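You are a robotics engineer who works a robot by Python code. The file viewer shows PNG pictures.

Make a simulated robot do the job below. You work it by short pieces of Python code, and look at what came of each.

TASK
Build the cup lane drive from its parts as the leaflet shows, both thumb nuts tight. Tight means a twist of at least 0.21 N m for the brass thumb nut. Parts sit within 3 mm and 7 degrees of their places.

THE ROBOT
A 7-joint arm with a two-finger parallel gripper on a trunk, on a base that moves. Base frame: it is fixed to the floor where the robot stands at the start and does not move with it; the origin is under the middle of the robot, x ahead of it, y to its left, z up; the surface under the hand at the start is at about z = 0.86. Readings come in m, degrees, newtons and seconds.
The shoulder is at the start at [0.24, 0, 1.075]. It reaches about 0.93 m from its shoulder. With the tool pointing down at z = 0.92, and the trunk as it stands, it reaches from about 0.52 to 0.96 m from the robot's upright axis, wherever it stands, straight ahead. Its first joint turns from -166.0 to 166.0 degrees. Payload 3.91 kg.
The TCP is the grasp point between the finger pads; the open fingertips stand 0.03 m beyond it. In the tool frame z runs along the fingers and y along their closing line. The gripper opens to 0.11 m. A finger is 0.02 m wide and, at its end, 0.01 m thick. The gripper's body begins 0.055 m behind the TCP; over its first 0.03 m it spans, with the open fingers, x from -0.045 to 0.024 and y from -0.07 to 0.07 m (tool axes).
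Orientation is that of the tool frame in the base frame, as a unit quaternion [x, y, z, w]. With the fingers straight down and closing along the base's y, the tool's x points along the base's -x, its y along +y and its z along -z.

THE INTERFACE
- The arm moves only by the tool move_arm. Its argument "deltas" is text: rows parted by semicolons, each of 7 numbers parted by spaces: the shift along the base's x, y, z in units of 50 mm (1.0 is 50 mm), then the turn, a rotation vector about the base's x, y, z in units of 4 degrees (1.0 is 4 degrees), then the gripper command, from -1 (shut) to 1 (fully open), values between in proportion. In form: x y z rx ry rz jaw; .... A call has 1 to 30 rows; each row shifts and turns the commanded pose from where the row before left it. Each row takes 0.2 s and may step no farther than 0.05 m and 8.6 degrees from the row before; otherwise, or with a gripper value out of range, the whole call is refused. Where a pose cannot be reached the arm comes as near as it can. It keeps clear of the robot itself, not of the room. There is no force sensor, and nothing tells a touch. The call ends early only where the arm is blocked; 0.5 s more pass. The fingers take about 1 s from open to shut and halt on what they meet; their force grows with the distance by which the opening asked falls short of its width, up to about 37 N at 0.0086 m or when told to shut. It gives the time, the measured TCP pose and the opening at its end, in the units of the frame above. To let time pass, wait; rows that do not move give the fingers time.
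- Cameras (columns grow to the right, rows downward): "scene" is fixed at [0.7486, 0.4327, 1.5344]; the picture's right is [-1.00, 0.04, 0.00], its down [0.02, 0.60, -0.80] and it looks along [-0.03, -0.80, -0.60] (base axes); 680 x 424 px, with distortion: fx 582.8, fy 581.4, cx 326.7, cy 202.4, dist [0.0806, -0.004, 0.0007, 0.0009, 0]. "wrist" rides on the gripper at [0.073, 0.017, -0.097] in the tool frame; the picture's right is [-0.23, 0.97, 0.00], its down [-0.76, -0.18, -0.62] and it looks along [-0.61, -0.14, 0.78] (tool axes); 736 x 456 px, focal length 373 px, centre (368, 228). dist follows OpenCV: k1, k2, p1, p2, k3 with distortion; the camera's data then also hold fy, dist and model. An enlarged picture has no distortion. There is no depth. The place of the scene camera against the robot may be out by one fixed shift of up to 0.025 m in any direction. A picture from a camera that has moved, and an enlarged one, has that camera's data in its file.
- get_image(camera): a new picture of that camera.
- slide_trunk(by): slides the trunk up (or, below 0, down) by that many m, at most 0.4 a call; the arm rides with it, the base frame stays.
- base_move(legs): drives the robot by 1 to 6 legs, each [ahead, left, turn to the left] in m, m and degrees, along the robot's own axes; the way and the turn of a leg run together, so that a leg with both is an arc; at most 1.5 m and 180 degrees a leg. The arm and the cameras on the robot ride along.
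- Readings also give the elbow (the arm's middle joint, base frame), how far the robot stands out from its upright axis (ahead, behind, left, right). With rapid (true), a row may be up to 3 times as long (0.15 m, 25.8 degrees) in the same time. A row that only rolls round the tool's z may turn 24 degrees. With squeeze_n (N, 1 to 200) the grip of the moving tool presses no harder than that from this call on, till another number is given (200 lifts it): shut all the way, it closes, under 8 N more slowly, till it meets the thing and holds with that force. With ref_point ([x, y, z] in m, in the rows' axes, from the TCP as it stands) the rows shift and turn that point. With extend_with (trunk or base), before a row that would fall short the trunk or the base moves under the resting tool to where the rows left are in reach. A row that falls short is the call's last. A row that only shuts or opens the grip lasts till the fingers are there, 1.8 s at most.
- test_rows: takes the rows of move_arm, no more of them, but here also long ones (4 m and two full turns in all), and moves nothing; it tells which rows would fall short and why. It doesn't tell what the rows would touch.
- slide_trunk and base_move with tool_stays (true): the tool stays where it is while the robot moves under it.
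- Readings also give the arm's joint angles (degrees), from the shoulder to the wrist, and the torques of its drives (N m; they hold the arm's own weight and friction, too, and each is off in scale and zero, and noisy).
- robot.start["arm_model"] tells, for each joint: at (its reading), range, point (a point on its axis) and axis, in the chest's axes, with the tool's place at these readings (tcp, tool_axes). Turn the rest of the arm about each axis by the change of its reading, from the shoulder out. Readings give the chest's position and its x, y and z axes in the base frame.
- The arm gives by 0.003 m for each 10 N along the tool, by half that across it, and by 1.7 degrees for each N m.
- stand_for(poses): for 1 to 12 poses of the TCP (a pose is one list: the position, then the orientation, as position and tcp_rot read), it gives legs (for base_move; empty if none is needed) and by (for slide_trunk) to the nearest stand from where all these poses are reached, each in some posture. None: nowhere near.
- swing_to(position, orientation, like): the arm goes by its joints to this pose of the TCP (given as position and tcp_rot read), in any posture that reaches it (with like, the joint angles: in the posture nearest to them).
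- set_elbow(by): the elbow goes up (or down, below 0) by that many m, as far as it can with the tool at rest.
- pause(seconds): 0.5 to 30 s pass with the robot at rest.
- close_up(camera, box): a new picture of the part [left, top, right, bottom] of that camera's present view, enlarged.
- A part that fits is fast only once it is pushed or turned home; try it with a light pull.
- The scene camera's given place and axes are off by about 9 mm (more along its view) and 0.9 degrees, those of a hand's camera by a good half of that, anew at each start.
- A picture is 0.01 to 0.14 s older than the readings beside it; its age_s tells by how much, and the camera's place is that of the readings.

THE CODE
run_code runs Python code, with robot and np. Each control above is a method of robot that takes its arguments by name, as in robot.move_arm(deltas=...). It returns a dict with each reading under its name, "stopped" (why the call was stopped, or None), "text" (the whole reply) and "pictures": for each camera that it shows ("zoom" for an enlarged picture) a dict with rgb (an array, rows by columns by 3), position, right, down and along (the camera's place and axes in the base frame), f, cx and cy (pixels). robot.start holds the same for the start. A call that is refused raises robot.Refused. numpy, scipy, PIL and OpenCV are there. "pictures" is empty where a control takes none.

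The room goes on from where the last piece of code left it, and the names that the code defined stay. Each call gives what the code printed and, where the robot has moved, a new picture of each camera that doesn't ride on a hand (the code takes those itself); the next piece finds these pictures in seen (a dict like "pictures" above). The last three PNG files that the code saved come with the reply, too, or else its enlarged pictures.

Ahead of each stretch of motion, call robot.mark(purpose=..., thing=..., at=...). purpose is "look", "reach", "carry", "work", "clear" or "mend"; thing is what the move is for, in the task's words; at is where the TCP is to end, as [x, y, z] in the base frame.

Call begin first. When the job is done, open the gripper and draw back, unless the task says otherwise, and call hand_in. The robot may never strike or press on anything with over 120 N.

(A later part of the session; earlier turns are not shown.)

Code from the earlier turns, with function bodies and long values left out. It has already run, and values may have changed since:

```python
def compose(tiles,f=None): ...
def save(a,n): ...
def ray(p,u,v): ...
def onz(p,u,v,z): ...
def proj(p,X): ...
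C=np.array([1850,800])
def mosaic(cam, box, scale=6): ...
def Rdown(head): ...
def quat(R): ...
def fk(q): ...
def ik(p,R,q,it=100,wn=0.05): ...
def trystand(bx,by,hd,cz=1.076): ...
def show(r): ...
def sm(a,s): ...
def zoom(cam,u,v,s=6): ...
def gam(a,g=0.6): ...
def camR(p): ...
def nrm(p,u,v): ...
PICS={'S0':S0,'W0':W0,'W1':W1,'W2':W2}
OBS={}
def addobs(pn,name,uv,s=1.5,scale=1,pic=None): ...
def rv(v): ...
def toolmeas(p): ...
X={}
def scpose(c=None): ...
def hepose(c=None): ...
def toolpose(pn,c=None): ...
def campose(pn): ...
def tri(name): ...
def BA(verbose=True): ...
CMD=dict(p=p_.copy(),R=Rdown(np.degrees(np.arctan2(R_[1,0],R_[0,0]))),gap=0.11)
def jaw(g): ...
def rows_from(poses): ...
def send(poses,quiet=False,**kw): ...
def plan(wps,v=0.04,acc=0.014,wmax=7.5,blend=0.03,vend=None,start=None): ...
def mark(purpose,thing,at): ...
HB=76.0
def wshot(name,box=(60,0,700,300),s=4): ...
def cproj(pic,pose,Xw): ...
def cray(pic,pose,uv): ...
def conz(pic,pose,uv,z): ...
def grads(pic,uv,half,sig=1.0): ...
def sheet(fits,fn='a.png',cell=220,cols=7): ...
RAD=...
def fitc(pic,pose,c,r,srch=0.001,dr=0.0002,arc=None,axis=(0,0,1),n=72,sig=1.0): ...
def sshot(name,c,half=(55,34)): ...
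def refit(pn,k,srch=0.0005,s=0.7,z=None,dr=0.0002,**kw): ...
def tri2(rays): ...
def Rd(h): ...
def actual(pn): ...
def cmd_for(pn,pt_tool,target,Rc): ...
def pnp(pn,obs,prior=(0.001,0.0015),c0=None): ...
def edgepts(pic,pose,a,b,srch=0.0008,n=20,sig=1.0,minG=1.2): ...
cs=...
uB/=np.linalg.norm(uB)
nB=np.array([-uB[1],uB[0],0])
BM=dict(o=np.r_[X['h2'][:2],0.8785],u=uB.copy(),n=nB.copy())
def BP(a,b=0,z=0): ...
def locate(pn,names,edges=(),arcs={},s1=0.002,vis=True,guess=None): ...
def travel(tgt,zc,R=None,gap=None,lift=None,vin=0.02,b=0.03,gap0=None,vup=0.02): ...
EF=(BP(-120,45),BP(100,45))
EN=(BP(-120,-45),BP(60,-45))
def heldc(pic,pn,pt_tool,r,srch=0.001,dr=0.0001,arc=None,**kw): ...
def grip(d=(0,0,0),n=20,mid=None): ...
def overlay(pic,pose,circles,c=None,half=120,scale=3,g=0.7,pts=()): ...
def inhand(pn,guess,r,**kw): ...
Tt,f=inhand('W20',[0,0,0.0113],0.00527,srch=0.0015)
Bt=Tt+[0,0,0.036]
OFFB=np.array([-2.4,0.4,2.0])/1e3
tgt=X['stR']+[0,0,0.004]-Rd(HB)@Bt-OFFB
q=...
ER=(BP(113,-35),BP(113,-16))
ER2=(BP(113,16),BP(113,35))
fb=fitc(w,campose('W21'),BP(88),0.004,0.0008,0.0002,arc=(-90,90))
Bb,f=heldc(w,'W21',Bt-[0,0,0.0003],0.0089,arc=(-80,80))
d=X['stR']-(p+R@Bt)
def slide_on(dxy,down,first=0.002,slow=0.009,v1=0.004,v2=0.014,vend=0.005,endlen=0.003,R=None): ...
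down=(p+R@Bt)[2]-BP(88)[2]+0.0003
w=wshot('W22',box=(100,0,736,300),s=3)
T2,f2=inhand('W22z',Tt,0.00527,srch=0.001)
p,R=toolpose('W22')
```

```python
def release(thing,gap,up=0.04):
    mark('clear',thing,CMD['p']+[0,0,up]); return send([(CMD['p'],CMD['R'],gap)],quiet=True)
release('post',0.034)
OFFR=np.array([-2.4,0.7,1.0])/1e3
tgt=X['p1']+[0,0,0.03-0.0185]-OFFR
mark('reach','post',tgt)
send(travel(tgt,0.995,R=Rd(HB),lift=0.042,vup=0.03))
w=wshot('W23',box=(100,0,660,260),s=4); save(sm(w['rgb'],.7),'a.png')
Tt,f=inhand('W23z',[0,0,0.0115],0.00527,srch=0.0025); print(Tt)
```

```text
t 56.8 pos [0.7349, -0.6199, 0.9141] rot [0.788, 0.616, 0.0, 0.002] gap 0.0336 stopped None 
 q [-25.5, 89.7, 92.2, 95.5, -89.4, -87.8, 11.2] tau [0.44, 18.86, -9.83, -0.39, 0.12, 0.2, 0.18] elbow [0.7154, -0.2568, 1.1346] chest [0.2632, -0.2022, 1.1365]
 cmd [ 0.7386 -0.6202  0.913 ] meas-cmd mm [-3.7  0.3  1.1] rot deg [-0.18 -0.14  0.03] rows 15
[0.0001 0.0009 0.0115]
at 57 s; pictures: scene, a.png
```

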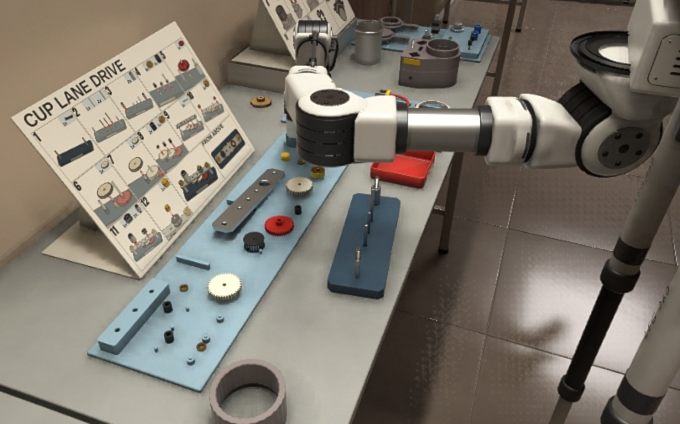

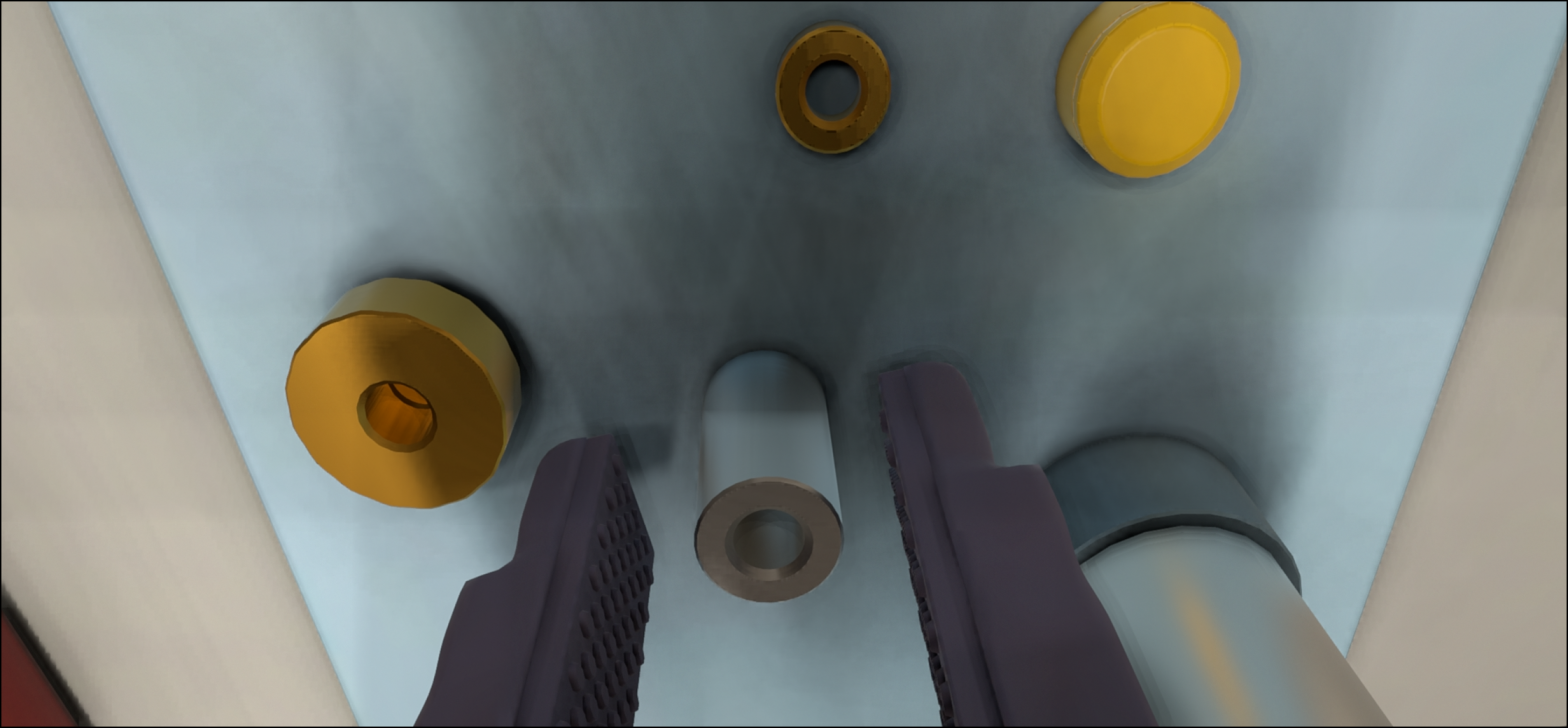

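```python
for k,uv in dict(p1=(769,541),n2=(397,415),br3=(833,95),cap=(1166,97)).items(): addobs('W23',k,uv,2,.7)
BA(False); fits=[]; pose=campose('W23')
for k,r_ in [('p1',5.27),('n2',5.0)]:
    f=fitc(w,pose,X[k],r_/1e3,0.0005,0.0002); addobs('W23',k,f['uv'],1); fits.append((k,f))
RAD['cap']=7.3
refit('W23','br3',s=1); refit('W23','cap',s=1,dr=0.0008); refit('W21','cap',s=1,dr=0.0008); refit('S0','cap',s=1,dr=0.0008)
sheet(fits,'b.png',cell=250)
BA(False)
p,R=toolpose('W23'); print('act-cmd',(p-CMD['p'])*1e3,R[:,2]); print({k:X[k] for k in ['br3','cap','n2','p1']}); q=R.T@(X['p1']-p); print(q)
grip(R@np.r_[0,q[1],0],20,0.028)
Tt,f=inhand('W24',[0,0,q[2]],0.00527,srch=0.0015); print(Tt); Bt=Tt+[0,0,0.036]
OFFB=np.array([-2.4,0.6,2.4])/1e3
tgt=X['stL']+[0,0,0.004]-Rd(HB)@Bt-OFFB
mark('carry','post',tgt-[0,0,0.062])
send(travel(tgt,1.012,R=Rd(HB),lift=0.02))
w=wshot('W25',box=(100,0,736,300),s=4); save(sm(w['rgb'],.65),'a.png')
```

```text
act-cmd [-3.0968  1.1301  1.6432] [ 0.0005  0.0008 -1.    ]
{'br3': array([ 0.7626, -0.5853,  0.8711]), 'cap': array([ 0.7952, -0.6011,  0.8781]), 'n2': array([ 0.697 , -0.5913,  0.8833]), 'p1': array([ 0.7362, -0.6195,  0.9026])}
[-0.0003  0.0008  0.012 ]
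t 58.1 pos [0.7359, -0.6203, 0.9125] rot [0.788, 0.616, 0.0, 0.002] gap 0.0172 stopped None 
 q [-25.4, 89.7, 92.2, 95.3, -89.3, -87.8, 11.4] tau [0.85, 18.76, -9.75, -0.24, 0.1, 0.17, 0.15] elbow [0.7146, -0.2592, 1.1334] chest [0.2632, -0.2023, 1.1365]
 cmd [ 0.7393 -0.6204  0.913 ] meas-cmd mm [-3.4  0.1 -0.5] rot deg [-0.18 -0.14  0.03] rows 2
[-0.0004 -0.0003  0.012 ]
t 61.8 pos [0.6726, -0.2316, 0.9869] rot [0.788, 0.616, 0.0, 0.002] gap 0.017 stopped None 
 q [-93.7, 90.0, 82.8, 138.8, -95.4, -94.7, 35.9] tau [0.48, 13.23, -8.15, -0.94, 0.15, 0.28, 0.06] elbow [0.5068, 0.088, 1.1592] chest [0.263, -0.2032, 1.1555]
 cmd [ 0.6757 -0.2318  0.9867] meas-cmd mm [-3.1  0.2  0.2] rot deg [-0.18 -0.14  0.03] rows 17
at 62 s; pictures: scene, b.png, a.png
```

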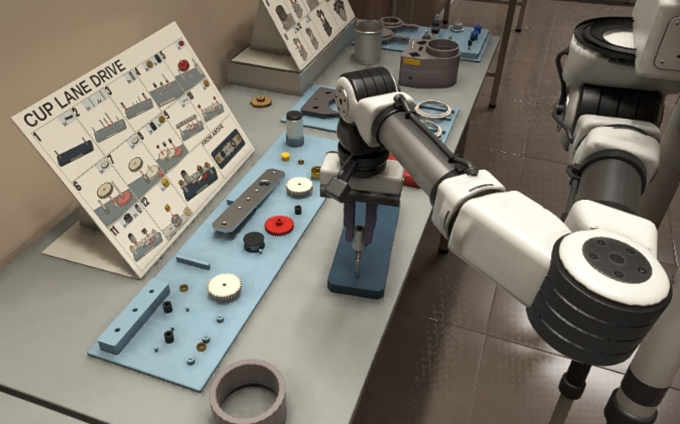

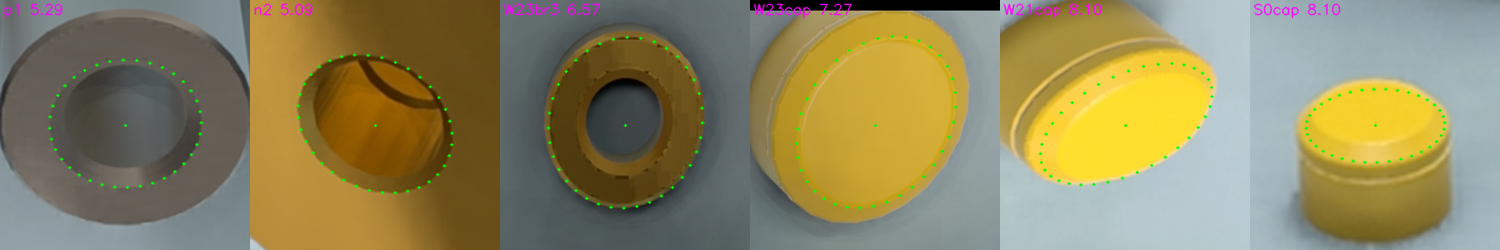

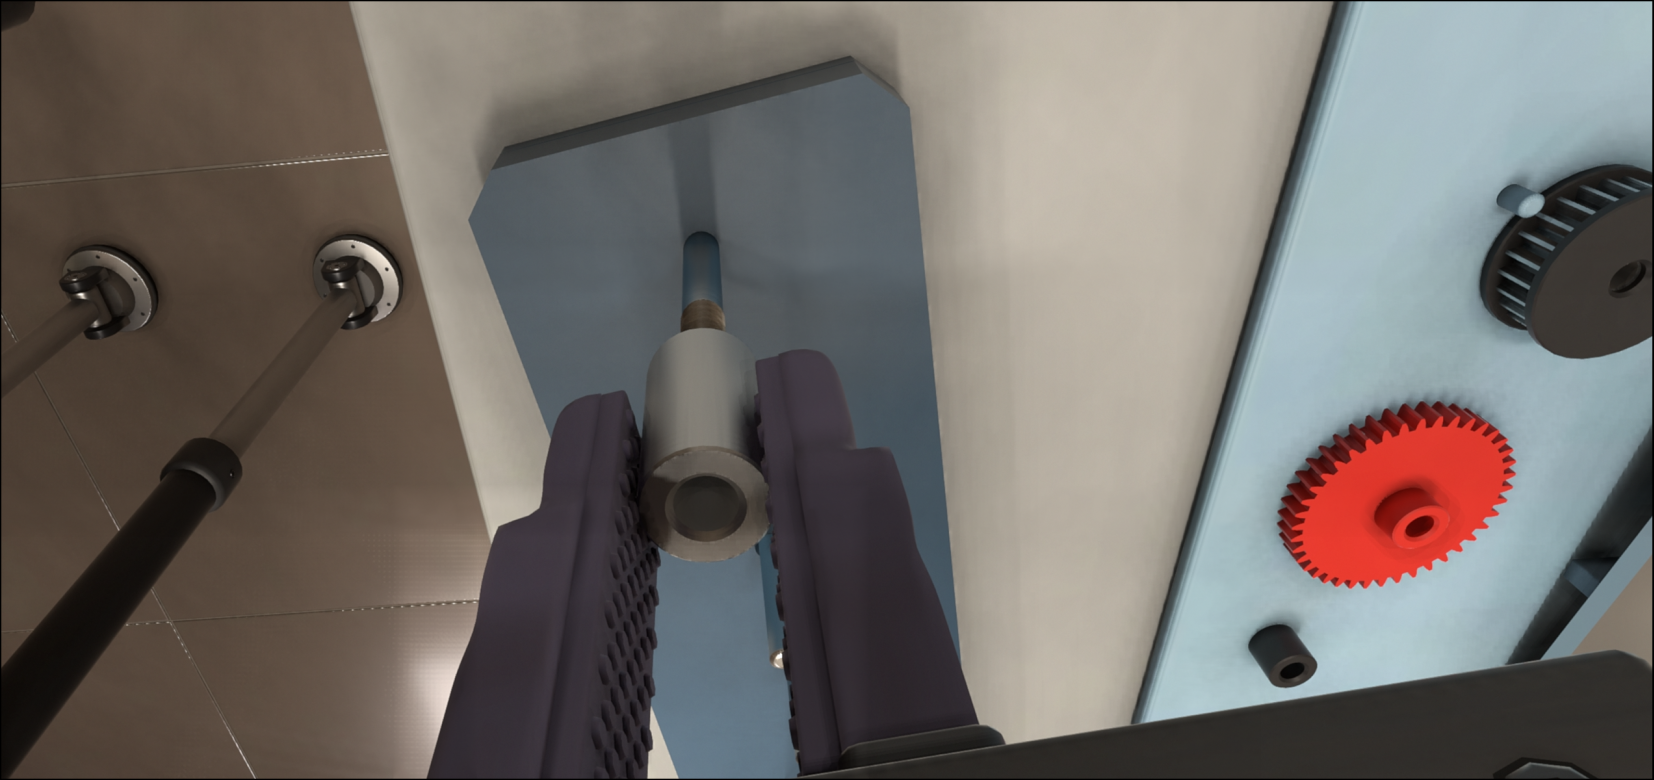

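```python
for pn in ['W21','S0','W2']: del OBS[(pn,'cap')]
for k,uv in dict(cFLl=(910,108),cFLe=(861,73),cNLl=(468,219),cNLe=(492,169),red=(1420,526),bk3=(1293,670),pul=(1628,277)).items(): addobs('W25',k,uv,2,.65)
for k in ['cFLl','cFLe','cNLl','cNLe']: addobs('S0',k,C+cs[k],3)
BA(False);fits=[]
for k in ['red','bk3']: refit('W25',k,s=1)
BA(False)
for k in ['cFLl','cFLe','cNLl','cNLe','h2','h3','stR']: q=X[k]-BM['o']; print(k,(np.array([q@uB,q@nB,q[2]])*1e3).round(2))
EL=(BP(-137,-35),BP(-137,35))
fs=locate('W25',['red','bk3'],[(BP(-125,45),BP(-30,45)),(BP(-125,-45),BP(-90,-45)),EL],s1=0.0006)
p,R=toolpose('W25')
fb=fitc(w,campose('W25'),BP(-112),0.0038,0.0008,0.0002,arc=(-90,90)); print('stud base',(fb['c']-BP(-112))*1e3,fb['r'])
Bb,f=heldc(w,'W25',Bt-[0,0,0.0003],0.0089,arc=(-80,80)); print('post bottom',Bb,f['r'])
d=X['stL']-(p+R@Bt); print(d*1e3)
s=sshot('S25',X['stL'],(55,34))
save(overlay(s,scpose(),[(p+R@Bt,0.009),(p+R@Tt,0.00527),(X['stL'],0.003)],c=X['stL']+[0,0,0.015],half=(110,130),scale=3.5),'b.png')
```

```text
cFLl [-128.62   44.49   -0.98]
cFLe [-136.93   36.06   -0.41]
cNLl [-129.07  -45.44    0.74]
cNLe [-136.96  -37.37    0.44]
h2 [ 0.35 -0.19 -0.03]
h3 [34.02 -0.11  0.02]
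stR [88.35  0.09 58.43]
W25 res px {'red': (-0.8, -0.2), 'bk3': (-0.4, 0.2)} edges n=60 med 0.2
 tool [ 0.6734 -0.2307  0.9893] sd mm [0.21 0.15 0.23] act-cmd [-2.37  1.08  2.55] z-axis mrad [ 0.3 -0.7] vs reading [ 1.3 -0.2 -0.2] [ 0.06  0.04 -0.14]
stud base [-0.0154 -0.0001  0.    ] 0.0037537405854985214
post bottom [-0.0001 -0.0003  0.0477] 0.008809738353022817
[-0.0462 -0.4503 -4.1494]
at 62 s; pictures: b.png
```

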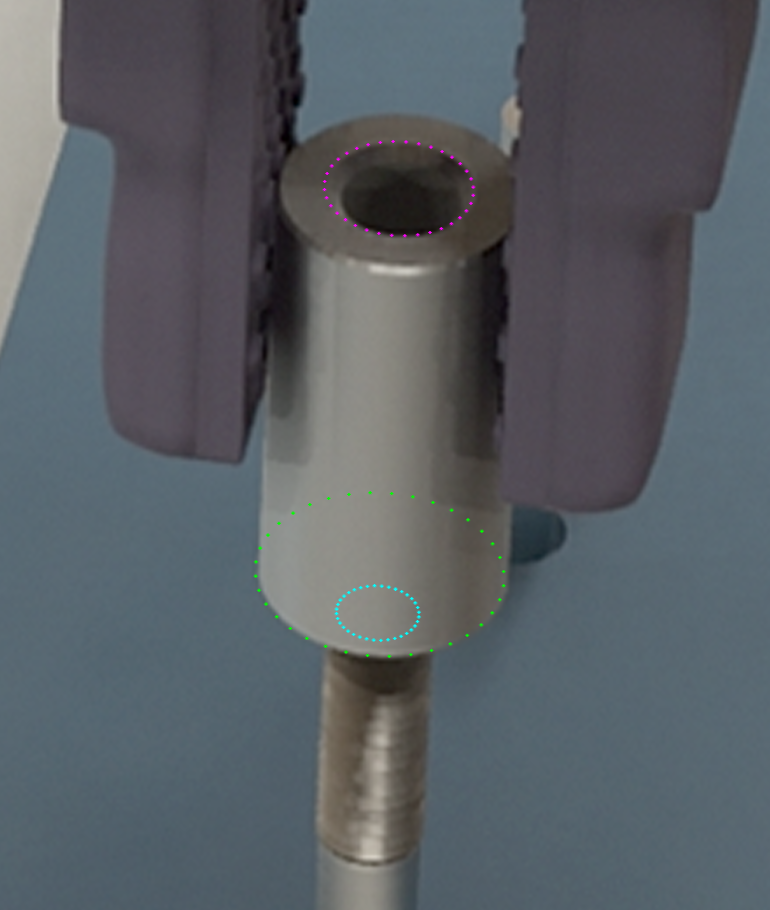

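```python
down=(p+R@Bt)[2]-BP(-112)[2]+0.0005
send(slide_on(d,down))
s=sshot('S26',BP(-112,0,25),(55,34))
im=overlay(s,scpose(),[(BP(-112),0.009),(BP(-112,0,36),0.00527),(X['stL'],0.003)],c=BP(-112,0,25),half=(110,150),scale=3); save(im,'b.png')
f=fitc(s,scpose(),BP(-112),0.009,0.001,0.0002,arc=(-80,80)); e=(f['c']-BP(-112))*1e3; print(e)
assert abs(e[:2]).max()<1.0
release('post',0.032)
ZM=0.8665
tgt=np.r_[X['bk3'][:2],ZM+0.0035+0.03]-np.array([-2.6,0.9,1.6])/1e3
mark('reach','black spacer',tgt)
send(travel(tgt,0.99,R=Rd(HB),gap=0.026,lift=0.042,vup=0.03,vin=0.018))
w=wshot('W27',box=(100,0,700,280),s=4); save(sm(w['rgb'],.68),'a.png')
```

```text
t 63.8 pos [0.6724, -0.232, 0.9262] rot [0.788, 0.616, 0.0, 0.002] gap 0.0169 stopped None 
 q [-94.1, 85.5, 92.9, 139.1, -84.7, -91.4, 36.2] tau [0.8, 12.3, -5.78, -0.04, 0.22, 0.35, 0.13] elbow [0.5009, 0.0895, 1.1269] chest [0.263, -0.2031, 1.1556]
 cmd [ 0.6757 -0.2322  0.9238] meas-cmd mm [-3.3  0.2  2.4] rot deg [-0.18 -0.14  0.03] rows 9
[-0.6278  0.4886  0.    ]
t 68.1 pos [0.7667, -0.4159, 0.8975] rot [0.788, 0.616, 0.0, -0.003] gap 0.0257 stopped None 
 q [-56.9, 86.1, 95.3, 114.1, -84.4, -86.9, 23.7] tau [0.82, 16.25, -9.42, 0.27, 0.06, 0.22, 0.06] elbow [0.6704, -0.0706, 1.1276] chest [0.2633, -0.2032, 1.155]
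 cmd [ 0.7702 -0.4163  0.8984] meas-cmd mm [-3.5  0.4 -0.9] rot deg [0.27 0.21 0.03] rows 15
at 68 s; pictures: scene, b.png, a.png
```

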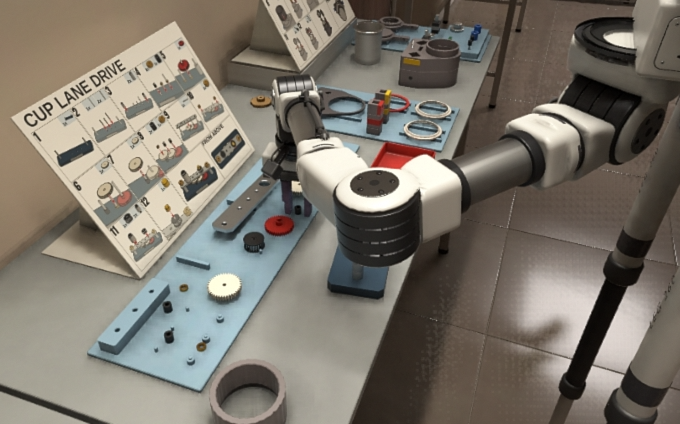

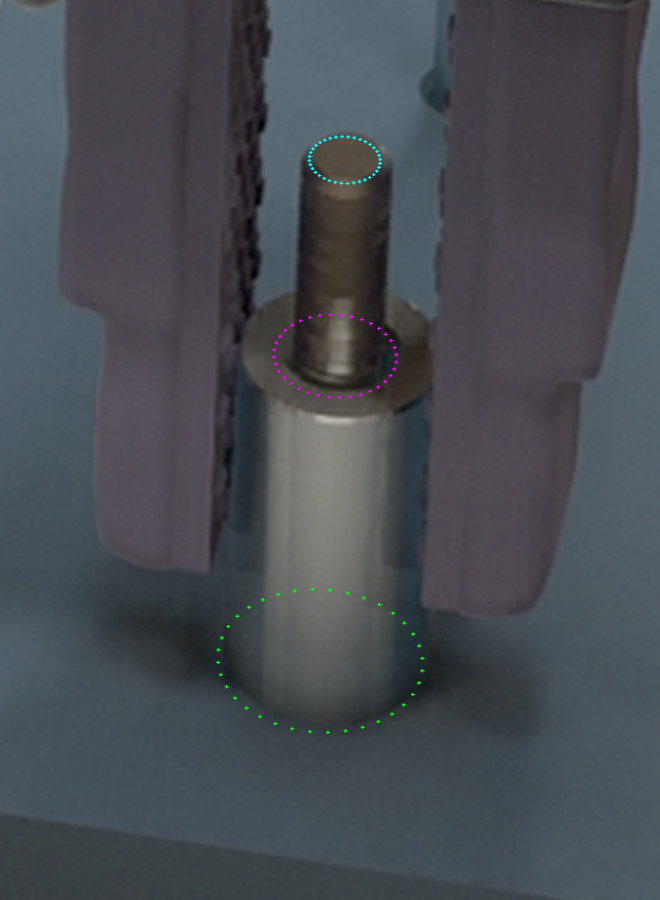

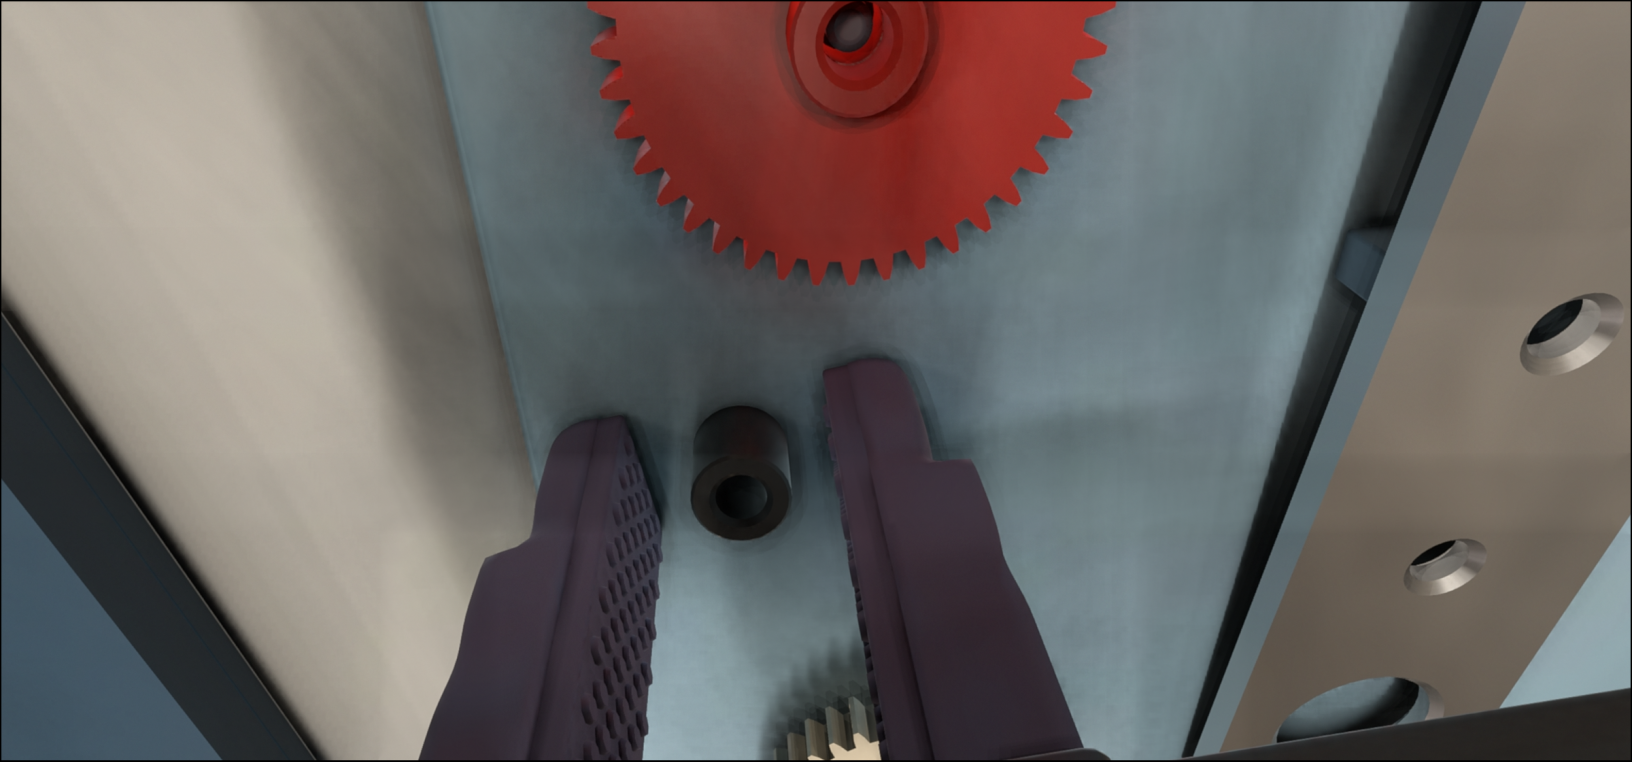

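```python
for k,uv in dict(bk3=(741,497),red=(858,48),pl2=(1572,333),pl1=(1445,566)).items(): addobs('W27',k,uv,3,.68)
BA(False); fits=[]; RAD.update(pl1=4.9,pl2=4.9,pl3=4.9)
refit('W27','bk3',s=1); refit('W27','red',s=1,arc=(70,290))
BA(False)
p,R=toolpose('W27'); print('act-cmd',(p-CMD['p'])*1e3,R[:,2],p); q=R.T@(X['bk3']-p); print(q,X['bk3'])
fb=fitc(w,campose('W27'),np.r_[X['bk3'][:2],ZM+.0003],0.0065,0.0007,0.0002,arc=(-80,80)); print('bottom',(fb['c']-X['bk3'])*1e3,fb['r']); fits.append(('b',fb))
assert np.abs(q[:2]).max()<0.003
grip(R@np.r_[q[0] if abs(q[0])>0.001 else 0,q[1],0],15,0.022)
Tt,f=inhand('W28',[0,0,q[2]],0.0064,srch=0.0015); print(Tt); Bt=Tt+[0,0,0.014]; fits.append(('held',f)); sheet(fits,'b.png',cell=280)
OFFB=np.array([-2.4,0.8,2.4])/1e3
tgt=BP(-33.6,0,44+4)-Rd(HB)@Bt-OFFB
mark('carry','black spacer',tgt-[0,0,0.048])
send(travel(tgt,0.992,R=Rd(HB),lift=0.015))
w=wshot('W29',box=(100,0,736,300),s=4); save(sm(w['rgb'],.65),'a.png')
```

```text
act-cmd [-2.9292  0.8961  0.5602] [-0.0015  0.0025 -1.    ] [ 0.7672 -0.4154  0.899 ]
[0.0001 0.0002 0.0188] [ 0.7675 -0.4153  0.8802]
bottom [ -0.0402  -0.1059 -13.354 ] 0.006495243282974913
t 69.6 pos [0.7669, -0.416, 0.8975] rot [0.788, 0.616, 0.0, -0.002] gap 0.0118 stopped None 
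 q [-56.8, 86.1, 95.3, 114.1, -84.4, -86.9, 23.7] tau [0.73, 15.88, -8.73, 0.37, 0.12, 0.21, 0.14] elbow [0.6704, -0.0706, 1.1276] chest [0.2622, -0.2026, 1.1542]
 cmd [ 0.7702 -0.4163  0.8984] meas-cmd mm [-3.3  0.3 -0.9] rot deg [0.18 0.14 0.03] rows 1
[ 0.0003 -0.0004  0.0188]
t 72.2 pos [0.6526, -0.3086, 0.9591] rot [0.788, 0.616, 0.0, -0.002] gap 0.0118 stopped None 
 q [-80.4, 89.9, 86.7, 141.1, -92.6, -92.3, 20.5] tau [0.22, 12.62, -7.1, -0.53, 0.16, 0.31, 0.22] elbow [0.5771, 0.0464, 1.1493] chest [0.263, -0.2026, 1.146]
 cmd [ 0.6566 -0.3087  0.9572] meas-cmd mm [-4.   0.1  1.9] rot deg [0.18 0.14 0.03] rows 11
at 72 s; pictures: scene, b.png, a.png
```

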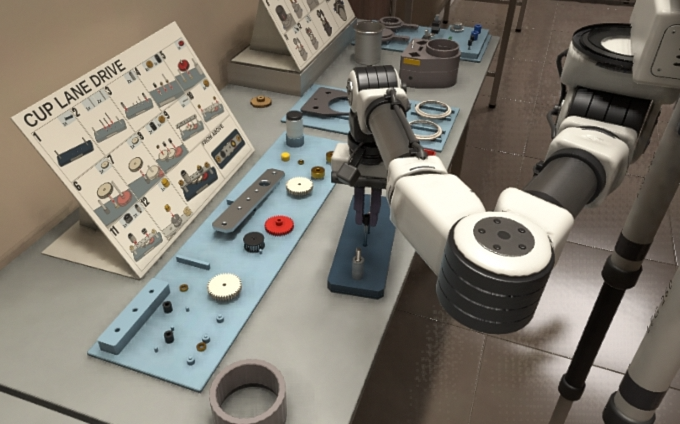

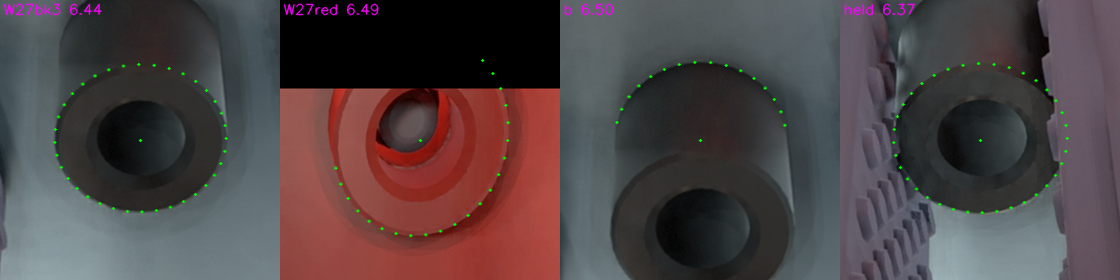

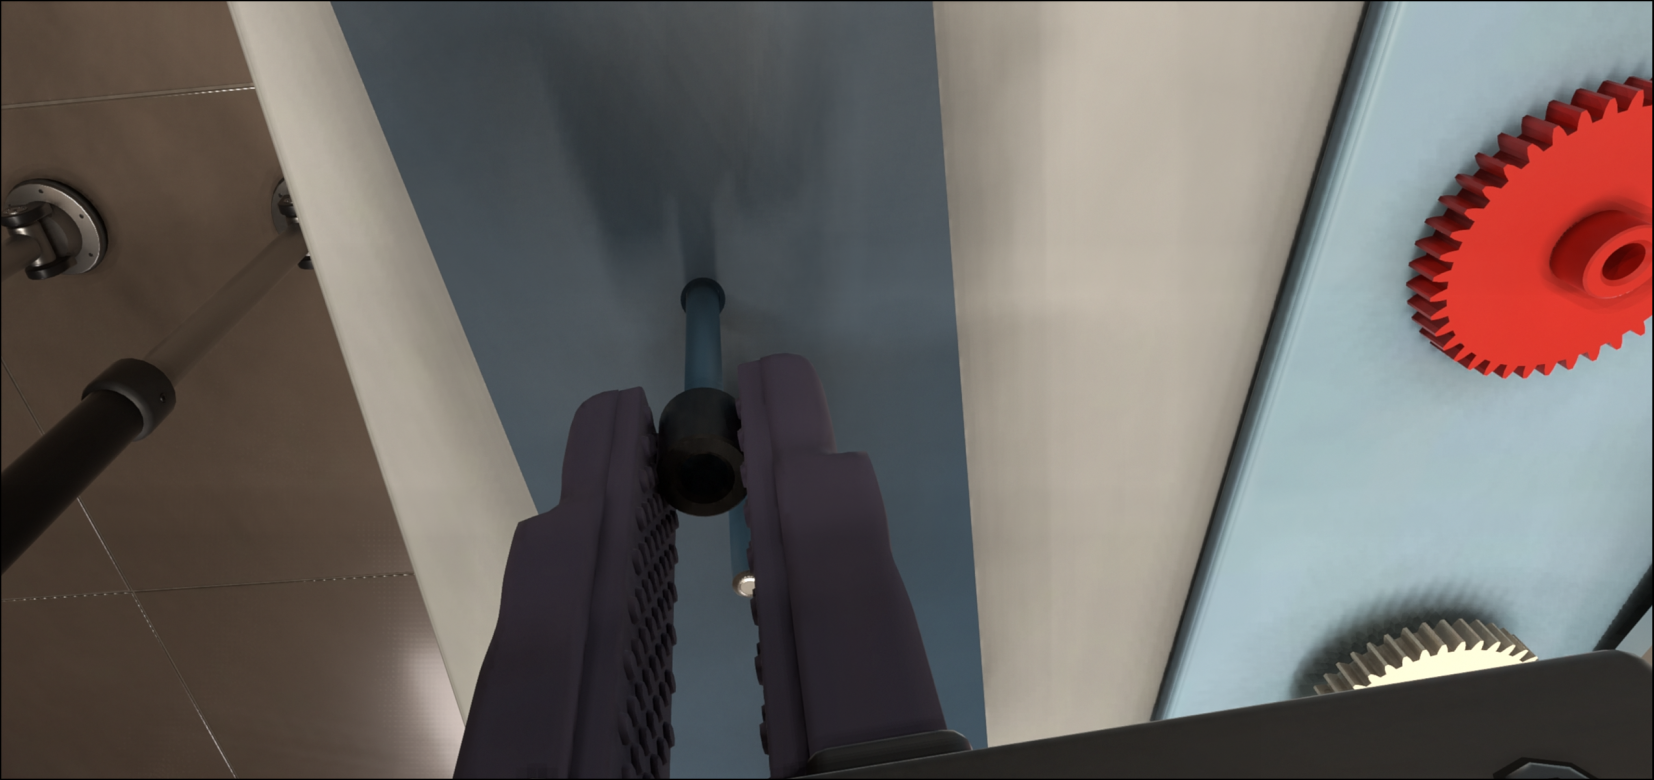

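```python
X['h1']=BP(-33.6);X['h2b']=BP(0);X['h3b']=BP(33.6);RAD.update(h2b=4.1,h3b=4.1)
fs=locate('W29',['h1','red'],[EF,EN],arcs={'h1':(-110,110),'red':(-90,90)})
p,R=toolpose('W29'); T2,f=inhand('W29z',Tt,0.0064,srch=0.0006); Bb,f2=heldc(w,'W29',Bt-[0,0,0.0003],0.0065,arc=(-70,70)); print(T2,Bb)
d=BP(-33.6,0,44)-(p+R@Bt); print(d*1e3)
s=sshot('S29',BP(-33.6,0,44),(55,34))
save(overlay(s,scpose(),[(p+R@Bt,0.0065),(p+R@Tt,0.0064),(BP(-33.6),0.0041)],c=BP(-33.6,0,34),half=(90,130),scale=3),'b.png')
assert np.abs(d[:2]).max()<0.0015
send(slide_on(d,(p+R@Bt)[2]-BP(0)[2]+0.0002))
w=wshot('W30',box=(160,0,736,300),s=3); save(sm(gam(w['rgb']),.8),'a.png')
fs=locate('W30',[],[EF,EN]); p,R=toolpose('W30');T2,f=inhand('W30z',Tt,0.0064,srch=0.001); print(T2,(p+R@Bt-BP(-33.6))*1e3)
```

```text
W29 res px {'h1': (0.6, -0.8), 'red': (-0.6, 0.2)} edges n=26 med 0.5
 tool [ 0.654  -0.3079  0.9593] sd mm [0.18 0.19 0.21] act-cmd [-2.67  0.84  2.14] z-axis mrad [-2.8  2. ] vs reading [ 0.   0.5 -0.7] [ 0.03  0.07 -0.01]
[ 0.0002 -0.0003  0.0188] [ 0.     -0.0003  0.0325]
[ 0.363  -0.1021 -3.7426]
t 74.0 pos [0.6528, -0.3095, 0.9099] rot [0.788, 0.616, 0.0, -0.002] gap 0.0118 stopped None 
 q [-80.4, 86.6, 95.0, 140.9, -84.0, -89.6, 20.6] tau [0.7, 12.53, -7.34, 0.55, 0.02, 0.23, 0.12] elbow [0.5734, 0.042, 1.1252] chest [0.263, -0.2026, 1.146]
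 cmd [ 0.657  -0.3088  0.9093] meas-cmd mm [-4.2 -0.7  0.6] rot deg [0.18 0.14 0.03] rows 8
W30 res px {} edges n=22 med 0.2
 tool [ 0.6537 -0.3088  0.9116] sd mm [0.27 1.01 0.2 ] act-cmd [-3.31  0.1   2.38] z-axis mrad [-1.5  2.7] vs reading [ 0.8 -0.2  1.3] [-0.   -0.   -0.01]
[ 0.0003 -0.0004  0.0188] [-0.5954 -0.7182  0.0415]
at 74 s; pictures: scene, b.png, a.png
```

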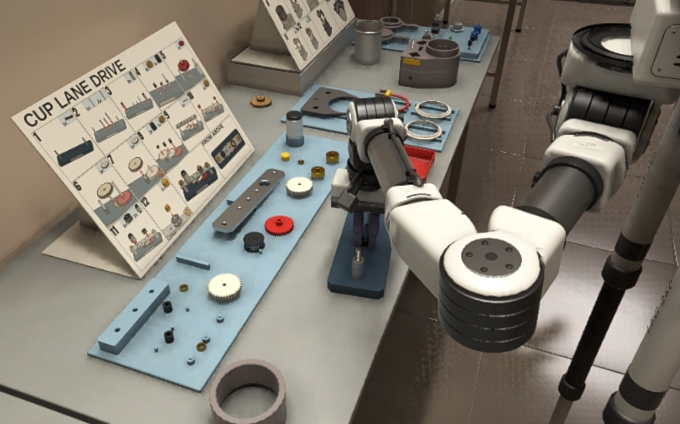

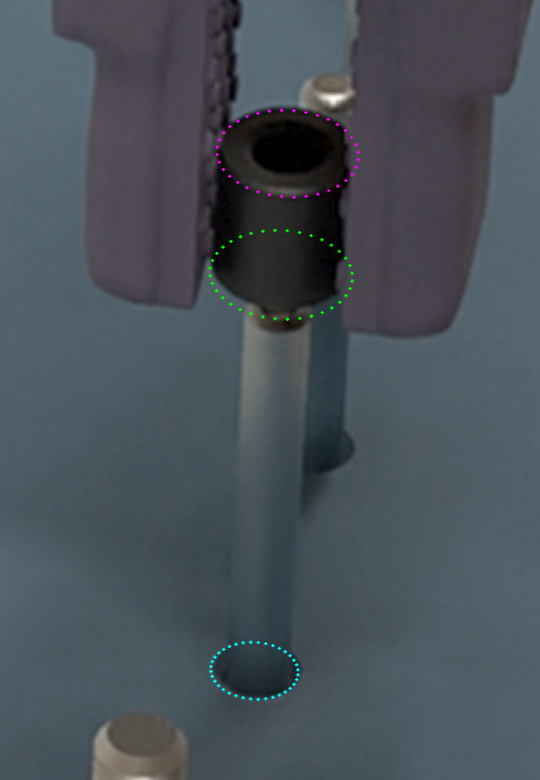

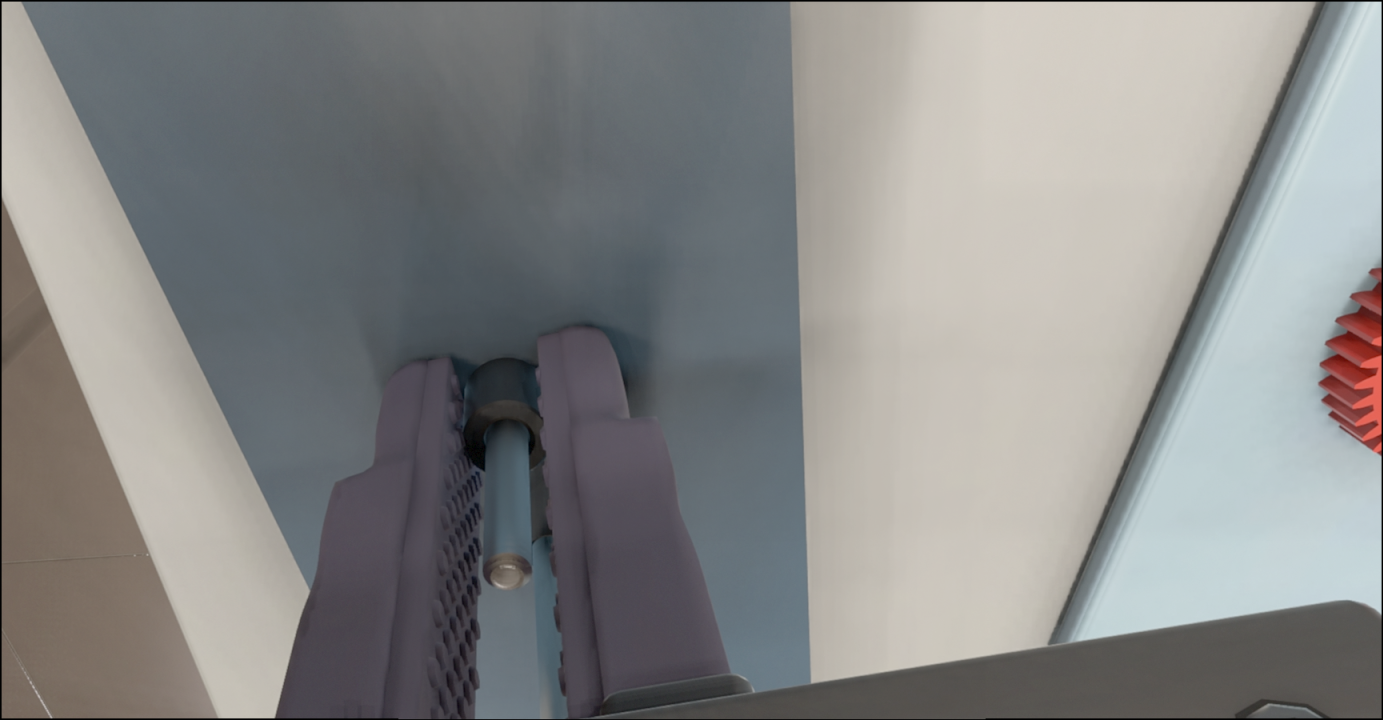

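```python
for uv in [(738,328),(748,338),(858,331),(866,323)]:
    c=conz(PICS['W3'],campose('W3'),np.array(uv)/.85,0.8866); print(c, (Rdown(57).T@(c-X['br1'])*1e3).round(1))
release('black spacer',0.026)
tgt=np.r_[X['br1'][:2],ZM+0.004+0.03]-np.array([-2.4,0.7,1.6])/1e3
mark('reach','brass spacer',tgt)
send(travel(tgt,0.975,R=Rd(57),gap=0.024,lift=0.044,vup=0.03,vin=0.018))
w=wshot('W31',box=(100,0,700,280),s=4); save(sm(w['rgb'],.68),'a.png')
```

```text
[ 0.9638 -0.2174  0.8866] [ 17.2  12.4 -15.3]
[ 0.9647 -0.2207  0.8866] [ 14.9  14.9 -15.3]
[ 0.9885 -0.2309  0.8866] [ 19.3  40.4 -15.3]
[ 0.991  -0.23    0.8866] [ 21.4  42.  -15.3]
t 78.3 pos [0.943, -0.2265, 0.8988] rot [0.879, 0.477, -0.001, 0.001] gap 0.025 stopped None 
 q [-65.4, 84.0, 90.5, 82.1, -84.3, -88.5, 83.6] tau [0.19, 20.06, -9.23, 0.38, 0.19, 0.28, 0.13] elbow [0.6412, -0.0241, 1.1168] chest [0.2624, -0.2032, 1.1548]
 cmd [ 0.9465 -0.2258  0.8989] meas-cmd mm [-3.5 -0.7 -0.1] rot deg [-0.16  0.05 -0.03] rows 16
at 78 s; pictures: scene, a.png
```

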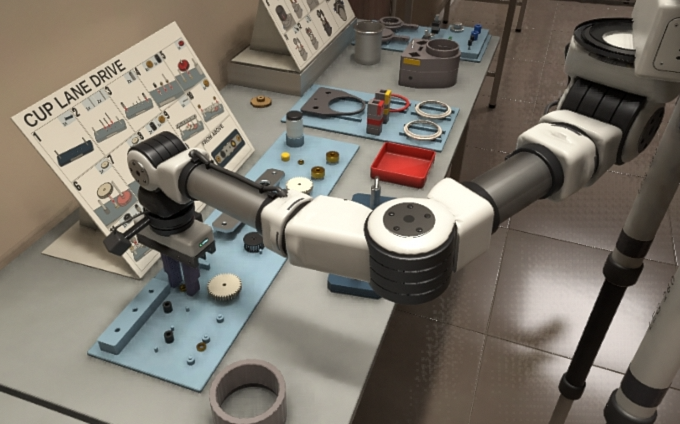

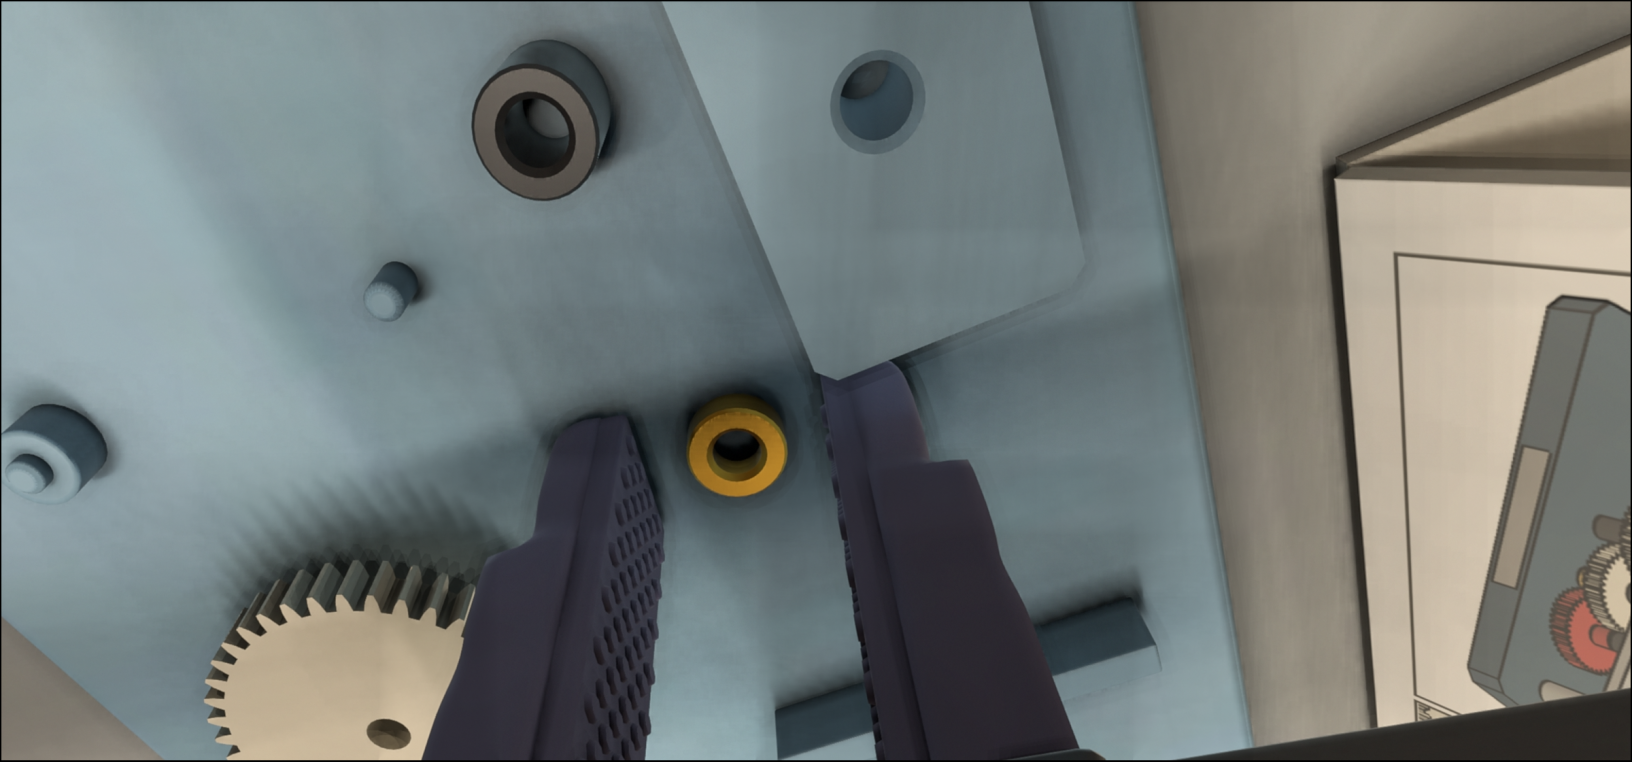

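```python
for k,uv in dict(br1=(737,455),bk1=(535,134),rkL=(878,102),w1=(388,734),peg1=(27,474),sp1=(384,300),leaf=(1395,254)).items(): addobs('W31',k,uv,2,.68)
BA(False); fits=[]; pose=campose('W31')
for k,r_ in [('br1',4.15),('bk1',4.15),('rkL',4.45),('w1',3.13)]:
    f=fitc(w,pose,X[k],r_/1e3,0.0005,0.0002); addobs('W31',k,f['uv'],1); fits.append((k,f))
BA(False)
p,R=toolpose('W31'); print('act-cmd',(p-CMD['p'])*1e3,R[:,2],p); q=R.T@(X['br1']-p); print(q,X['br1'],X['bk1'],X['rkL'],X['w1'])
fb=fitc(w,campose('W31'),np.r_[X['br1'][:2],ZM+.0003],0.0065,0.0007,0.0002,arc=(-60,60)); print('bottom',(fb['c']-X['br1'])*1e3,fb['r']); fits.append(('b',fb))
assert np.abs(q[:2]).max()<0.003
dz=(X['br1'][2]-0.0040+0.03)-p[2]; print(dz); assert -0.005<dz<0.001
grip(R@np.r_[q[0],q[1],0]+[0,0,dz],15,0.020)
w=wshot('W32',box=(100,0,700,280),s=3); fs=locate('W32',['bk1','rkL','w1']); p,R=toolpose('W32'); qz=(R.T@(X['br1']-p))[2]
Tt,f=inhand('W32z',[0,0,qz],0.00415,srch=0.0015); print(Tt); Bt=Tt+[0,0,0.005]; fits.append(('held',f)); sheet(fits,'b.png',cell=250)
save(gam(PICS['W32z']['rgb']),'a.png')
```

```text
act-cmd [-3.0961 -0.126   1.0404] [-0.001  -0.0052 -1.    ] [ 0.9434 -0.2259  0.8999]
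[0.0011 0.     0.0284] [ 0.944  -0.2252  0.8715] [ 0.9599 -0.1812  0.8805] [ 0.9862 -0.2026  0.887 ] [ 0.879  -0.2152  0.8838]
bottom [-0.0231  0.0075 -4.7216] 0.006699279901311776
-0.0024188106823372912
t 80.0 pos [0.9432, -0.2245, 0.8987] rot [0.879, 0.478, 0.0, -0.001] gap 0.0126 stopped None 
 q [-65.3, 84.0, 90.6, 81.8, -84.1, -88.5, 83.7] tau [0.54, 18.96, -8.16, 0.1, 0.07, 0.19, 0.16] elbow [0.6418, -0.0255, 1.1177] chest [0.2621, -0.2032, 1.1549]
 cmd [ 0.9471 -0.2249  0.8965] meas-cmd mm [-3.9  0.4  2.2] rot deg [0.1  0.05 0.07] rows 2
W32 res px {'bk1': (-0.1, 0.6), 'rkL': (0.2, -0.5), 'w1': (-0.0, -0.1)} edges n=0 med 0.0
 tool [ 0.944  -0.2247  0.8991] sd mm [0.08 0.07 0.21] act-cmd [-3.07  0.14  2.59] z-axis mrad [0.9 0.2] vs reading [ 0.8 -0.2  0.2] [0.   0.   0.01]
[-0.0005 -0.0003  0.0275]
at 80 s; pictures: scene, b.png, a.png
```

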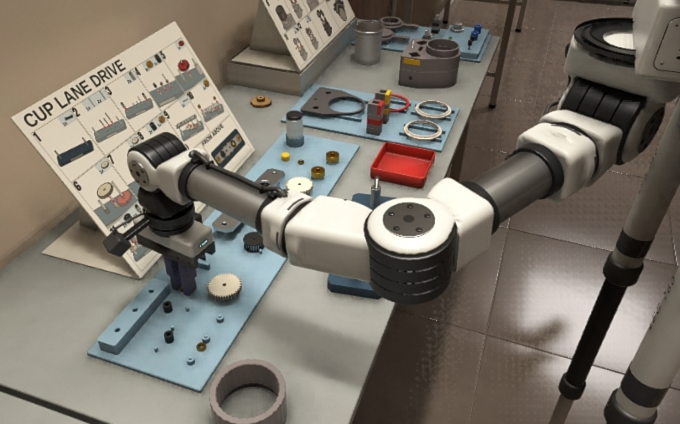

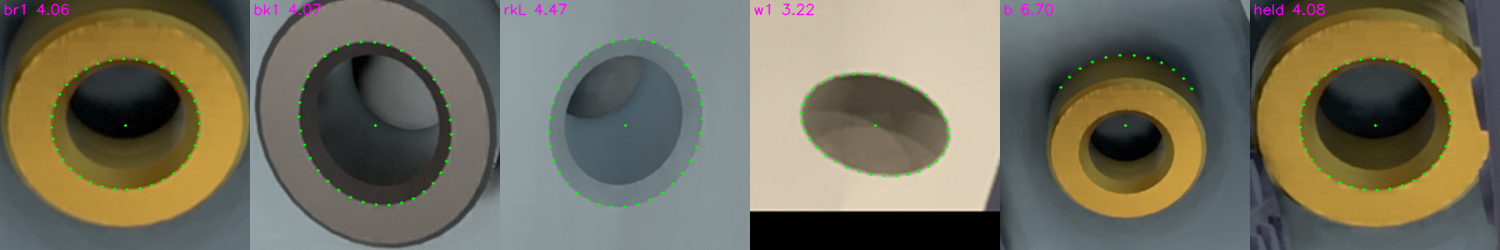

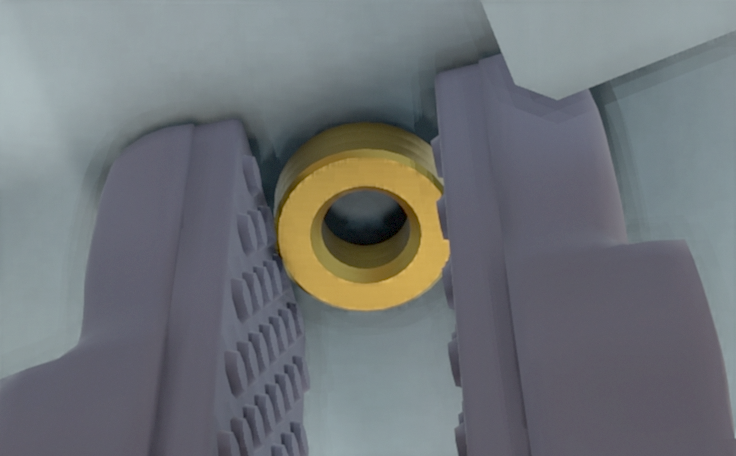

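```python
OFFB=np.array([-2.7,0.7,1.8])/1e3
tgt=BP(0,0,44+4)-Rd(HB)@Bt-OFFB
mark('carry','brass spacer',tgt-[0,0,0.048])
send(travel(tgt,0.985,R=Rd(HB),lift=0.025))
w=wshot('W33',box=(100,0,736,300),s=4); save(sm(w['rgb'],.65),'a.png')
fs=locate('W33',['h2b','w2'],[EF,EN,(BP(106,44),BP(112,38))],arcs={'h2b':(-110,110)})
p,R=toolpose('W33'); T2,f=inhand('W33z',Tt,0.00408,srch=0.001); print(T2)
d=BP(0,0,44)-(p+R@(T2+[0,0,0.005])); print(d*1e3)
s=sshot('S33',BP(0,0,44),(55,34))
save(np.hstack([overlay(s,scpose(),[(p+R@T2,0.0064),(BP(0,0,43),0.003),(BP(0),0.0041)],c=BP(0,0,34),half=(90,130),scale=3),overlay(PICS['W33z'],campose('W33z'),[(f['c'],0.00408)],half=(195,195),scale=2)]),'b.png')
```

```text
t 83.5 pos [0.6442, -0.3409, 0.9575] rot [0.789, 0.614, 0.0, -0.001] gap 0.0125 stopped None 
 q [-74.1, 88.3, 87.3, 141.0, -90.9, -93.1, 14.6] tau [1.28, 12.5, -7.4, -0.53, 0.21, 0.3, 0.11] elbow [0.6052, 0.0202, 1.1457] chest [0.262, -0.2028, 1.1527]
 cmd [ 0.6489 -0.3404  0.9575] meas-cmd mm [-4.7 -0.5 -0. ] rot deg [ 0.09  0.07 -0.22] rows 15
W33 res px {'h2b': (0.4, -1.7), 'w2': (-1.3, -0.0)} edges n=42 med 0.3
 tool [ 0.6462 -0.3399  0.9597] sd mm [0.19 0.36 0.25] act-cmd [-2.75  0.57  2.19] z-axis mrad [0.2 1.9] vs reading [ 1.7  0.3 -0.1] [-0.    0.04 -0.18]
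[-0.0006 -0.0003  0.0275]
[ 0.0691  0.089  -4.3867]
at 83 s; pictures: scene, a.png, b.png
```

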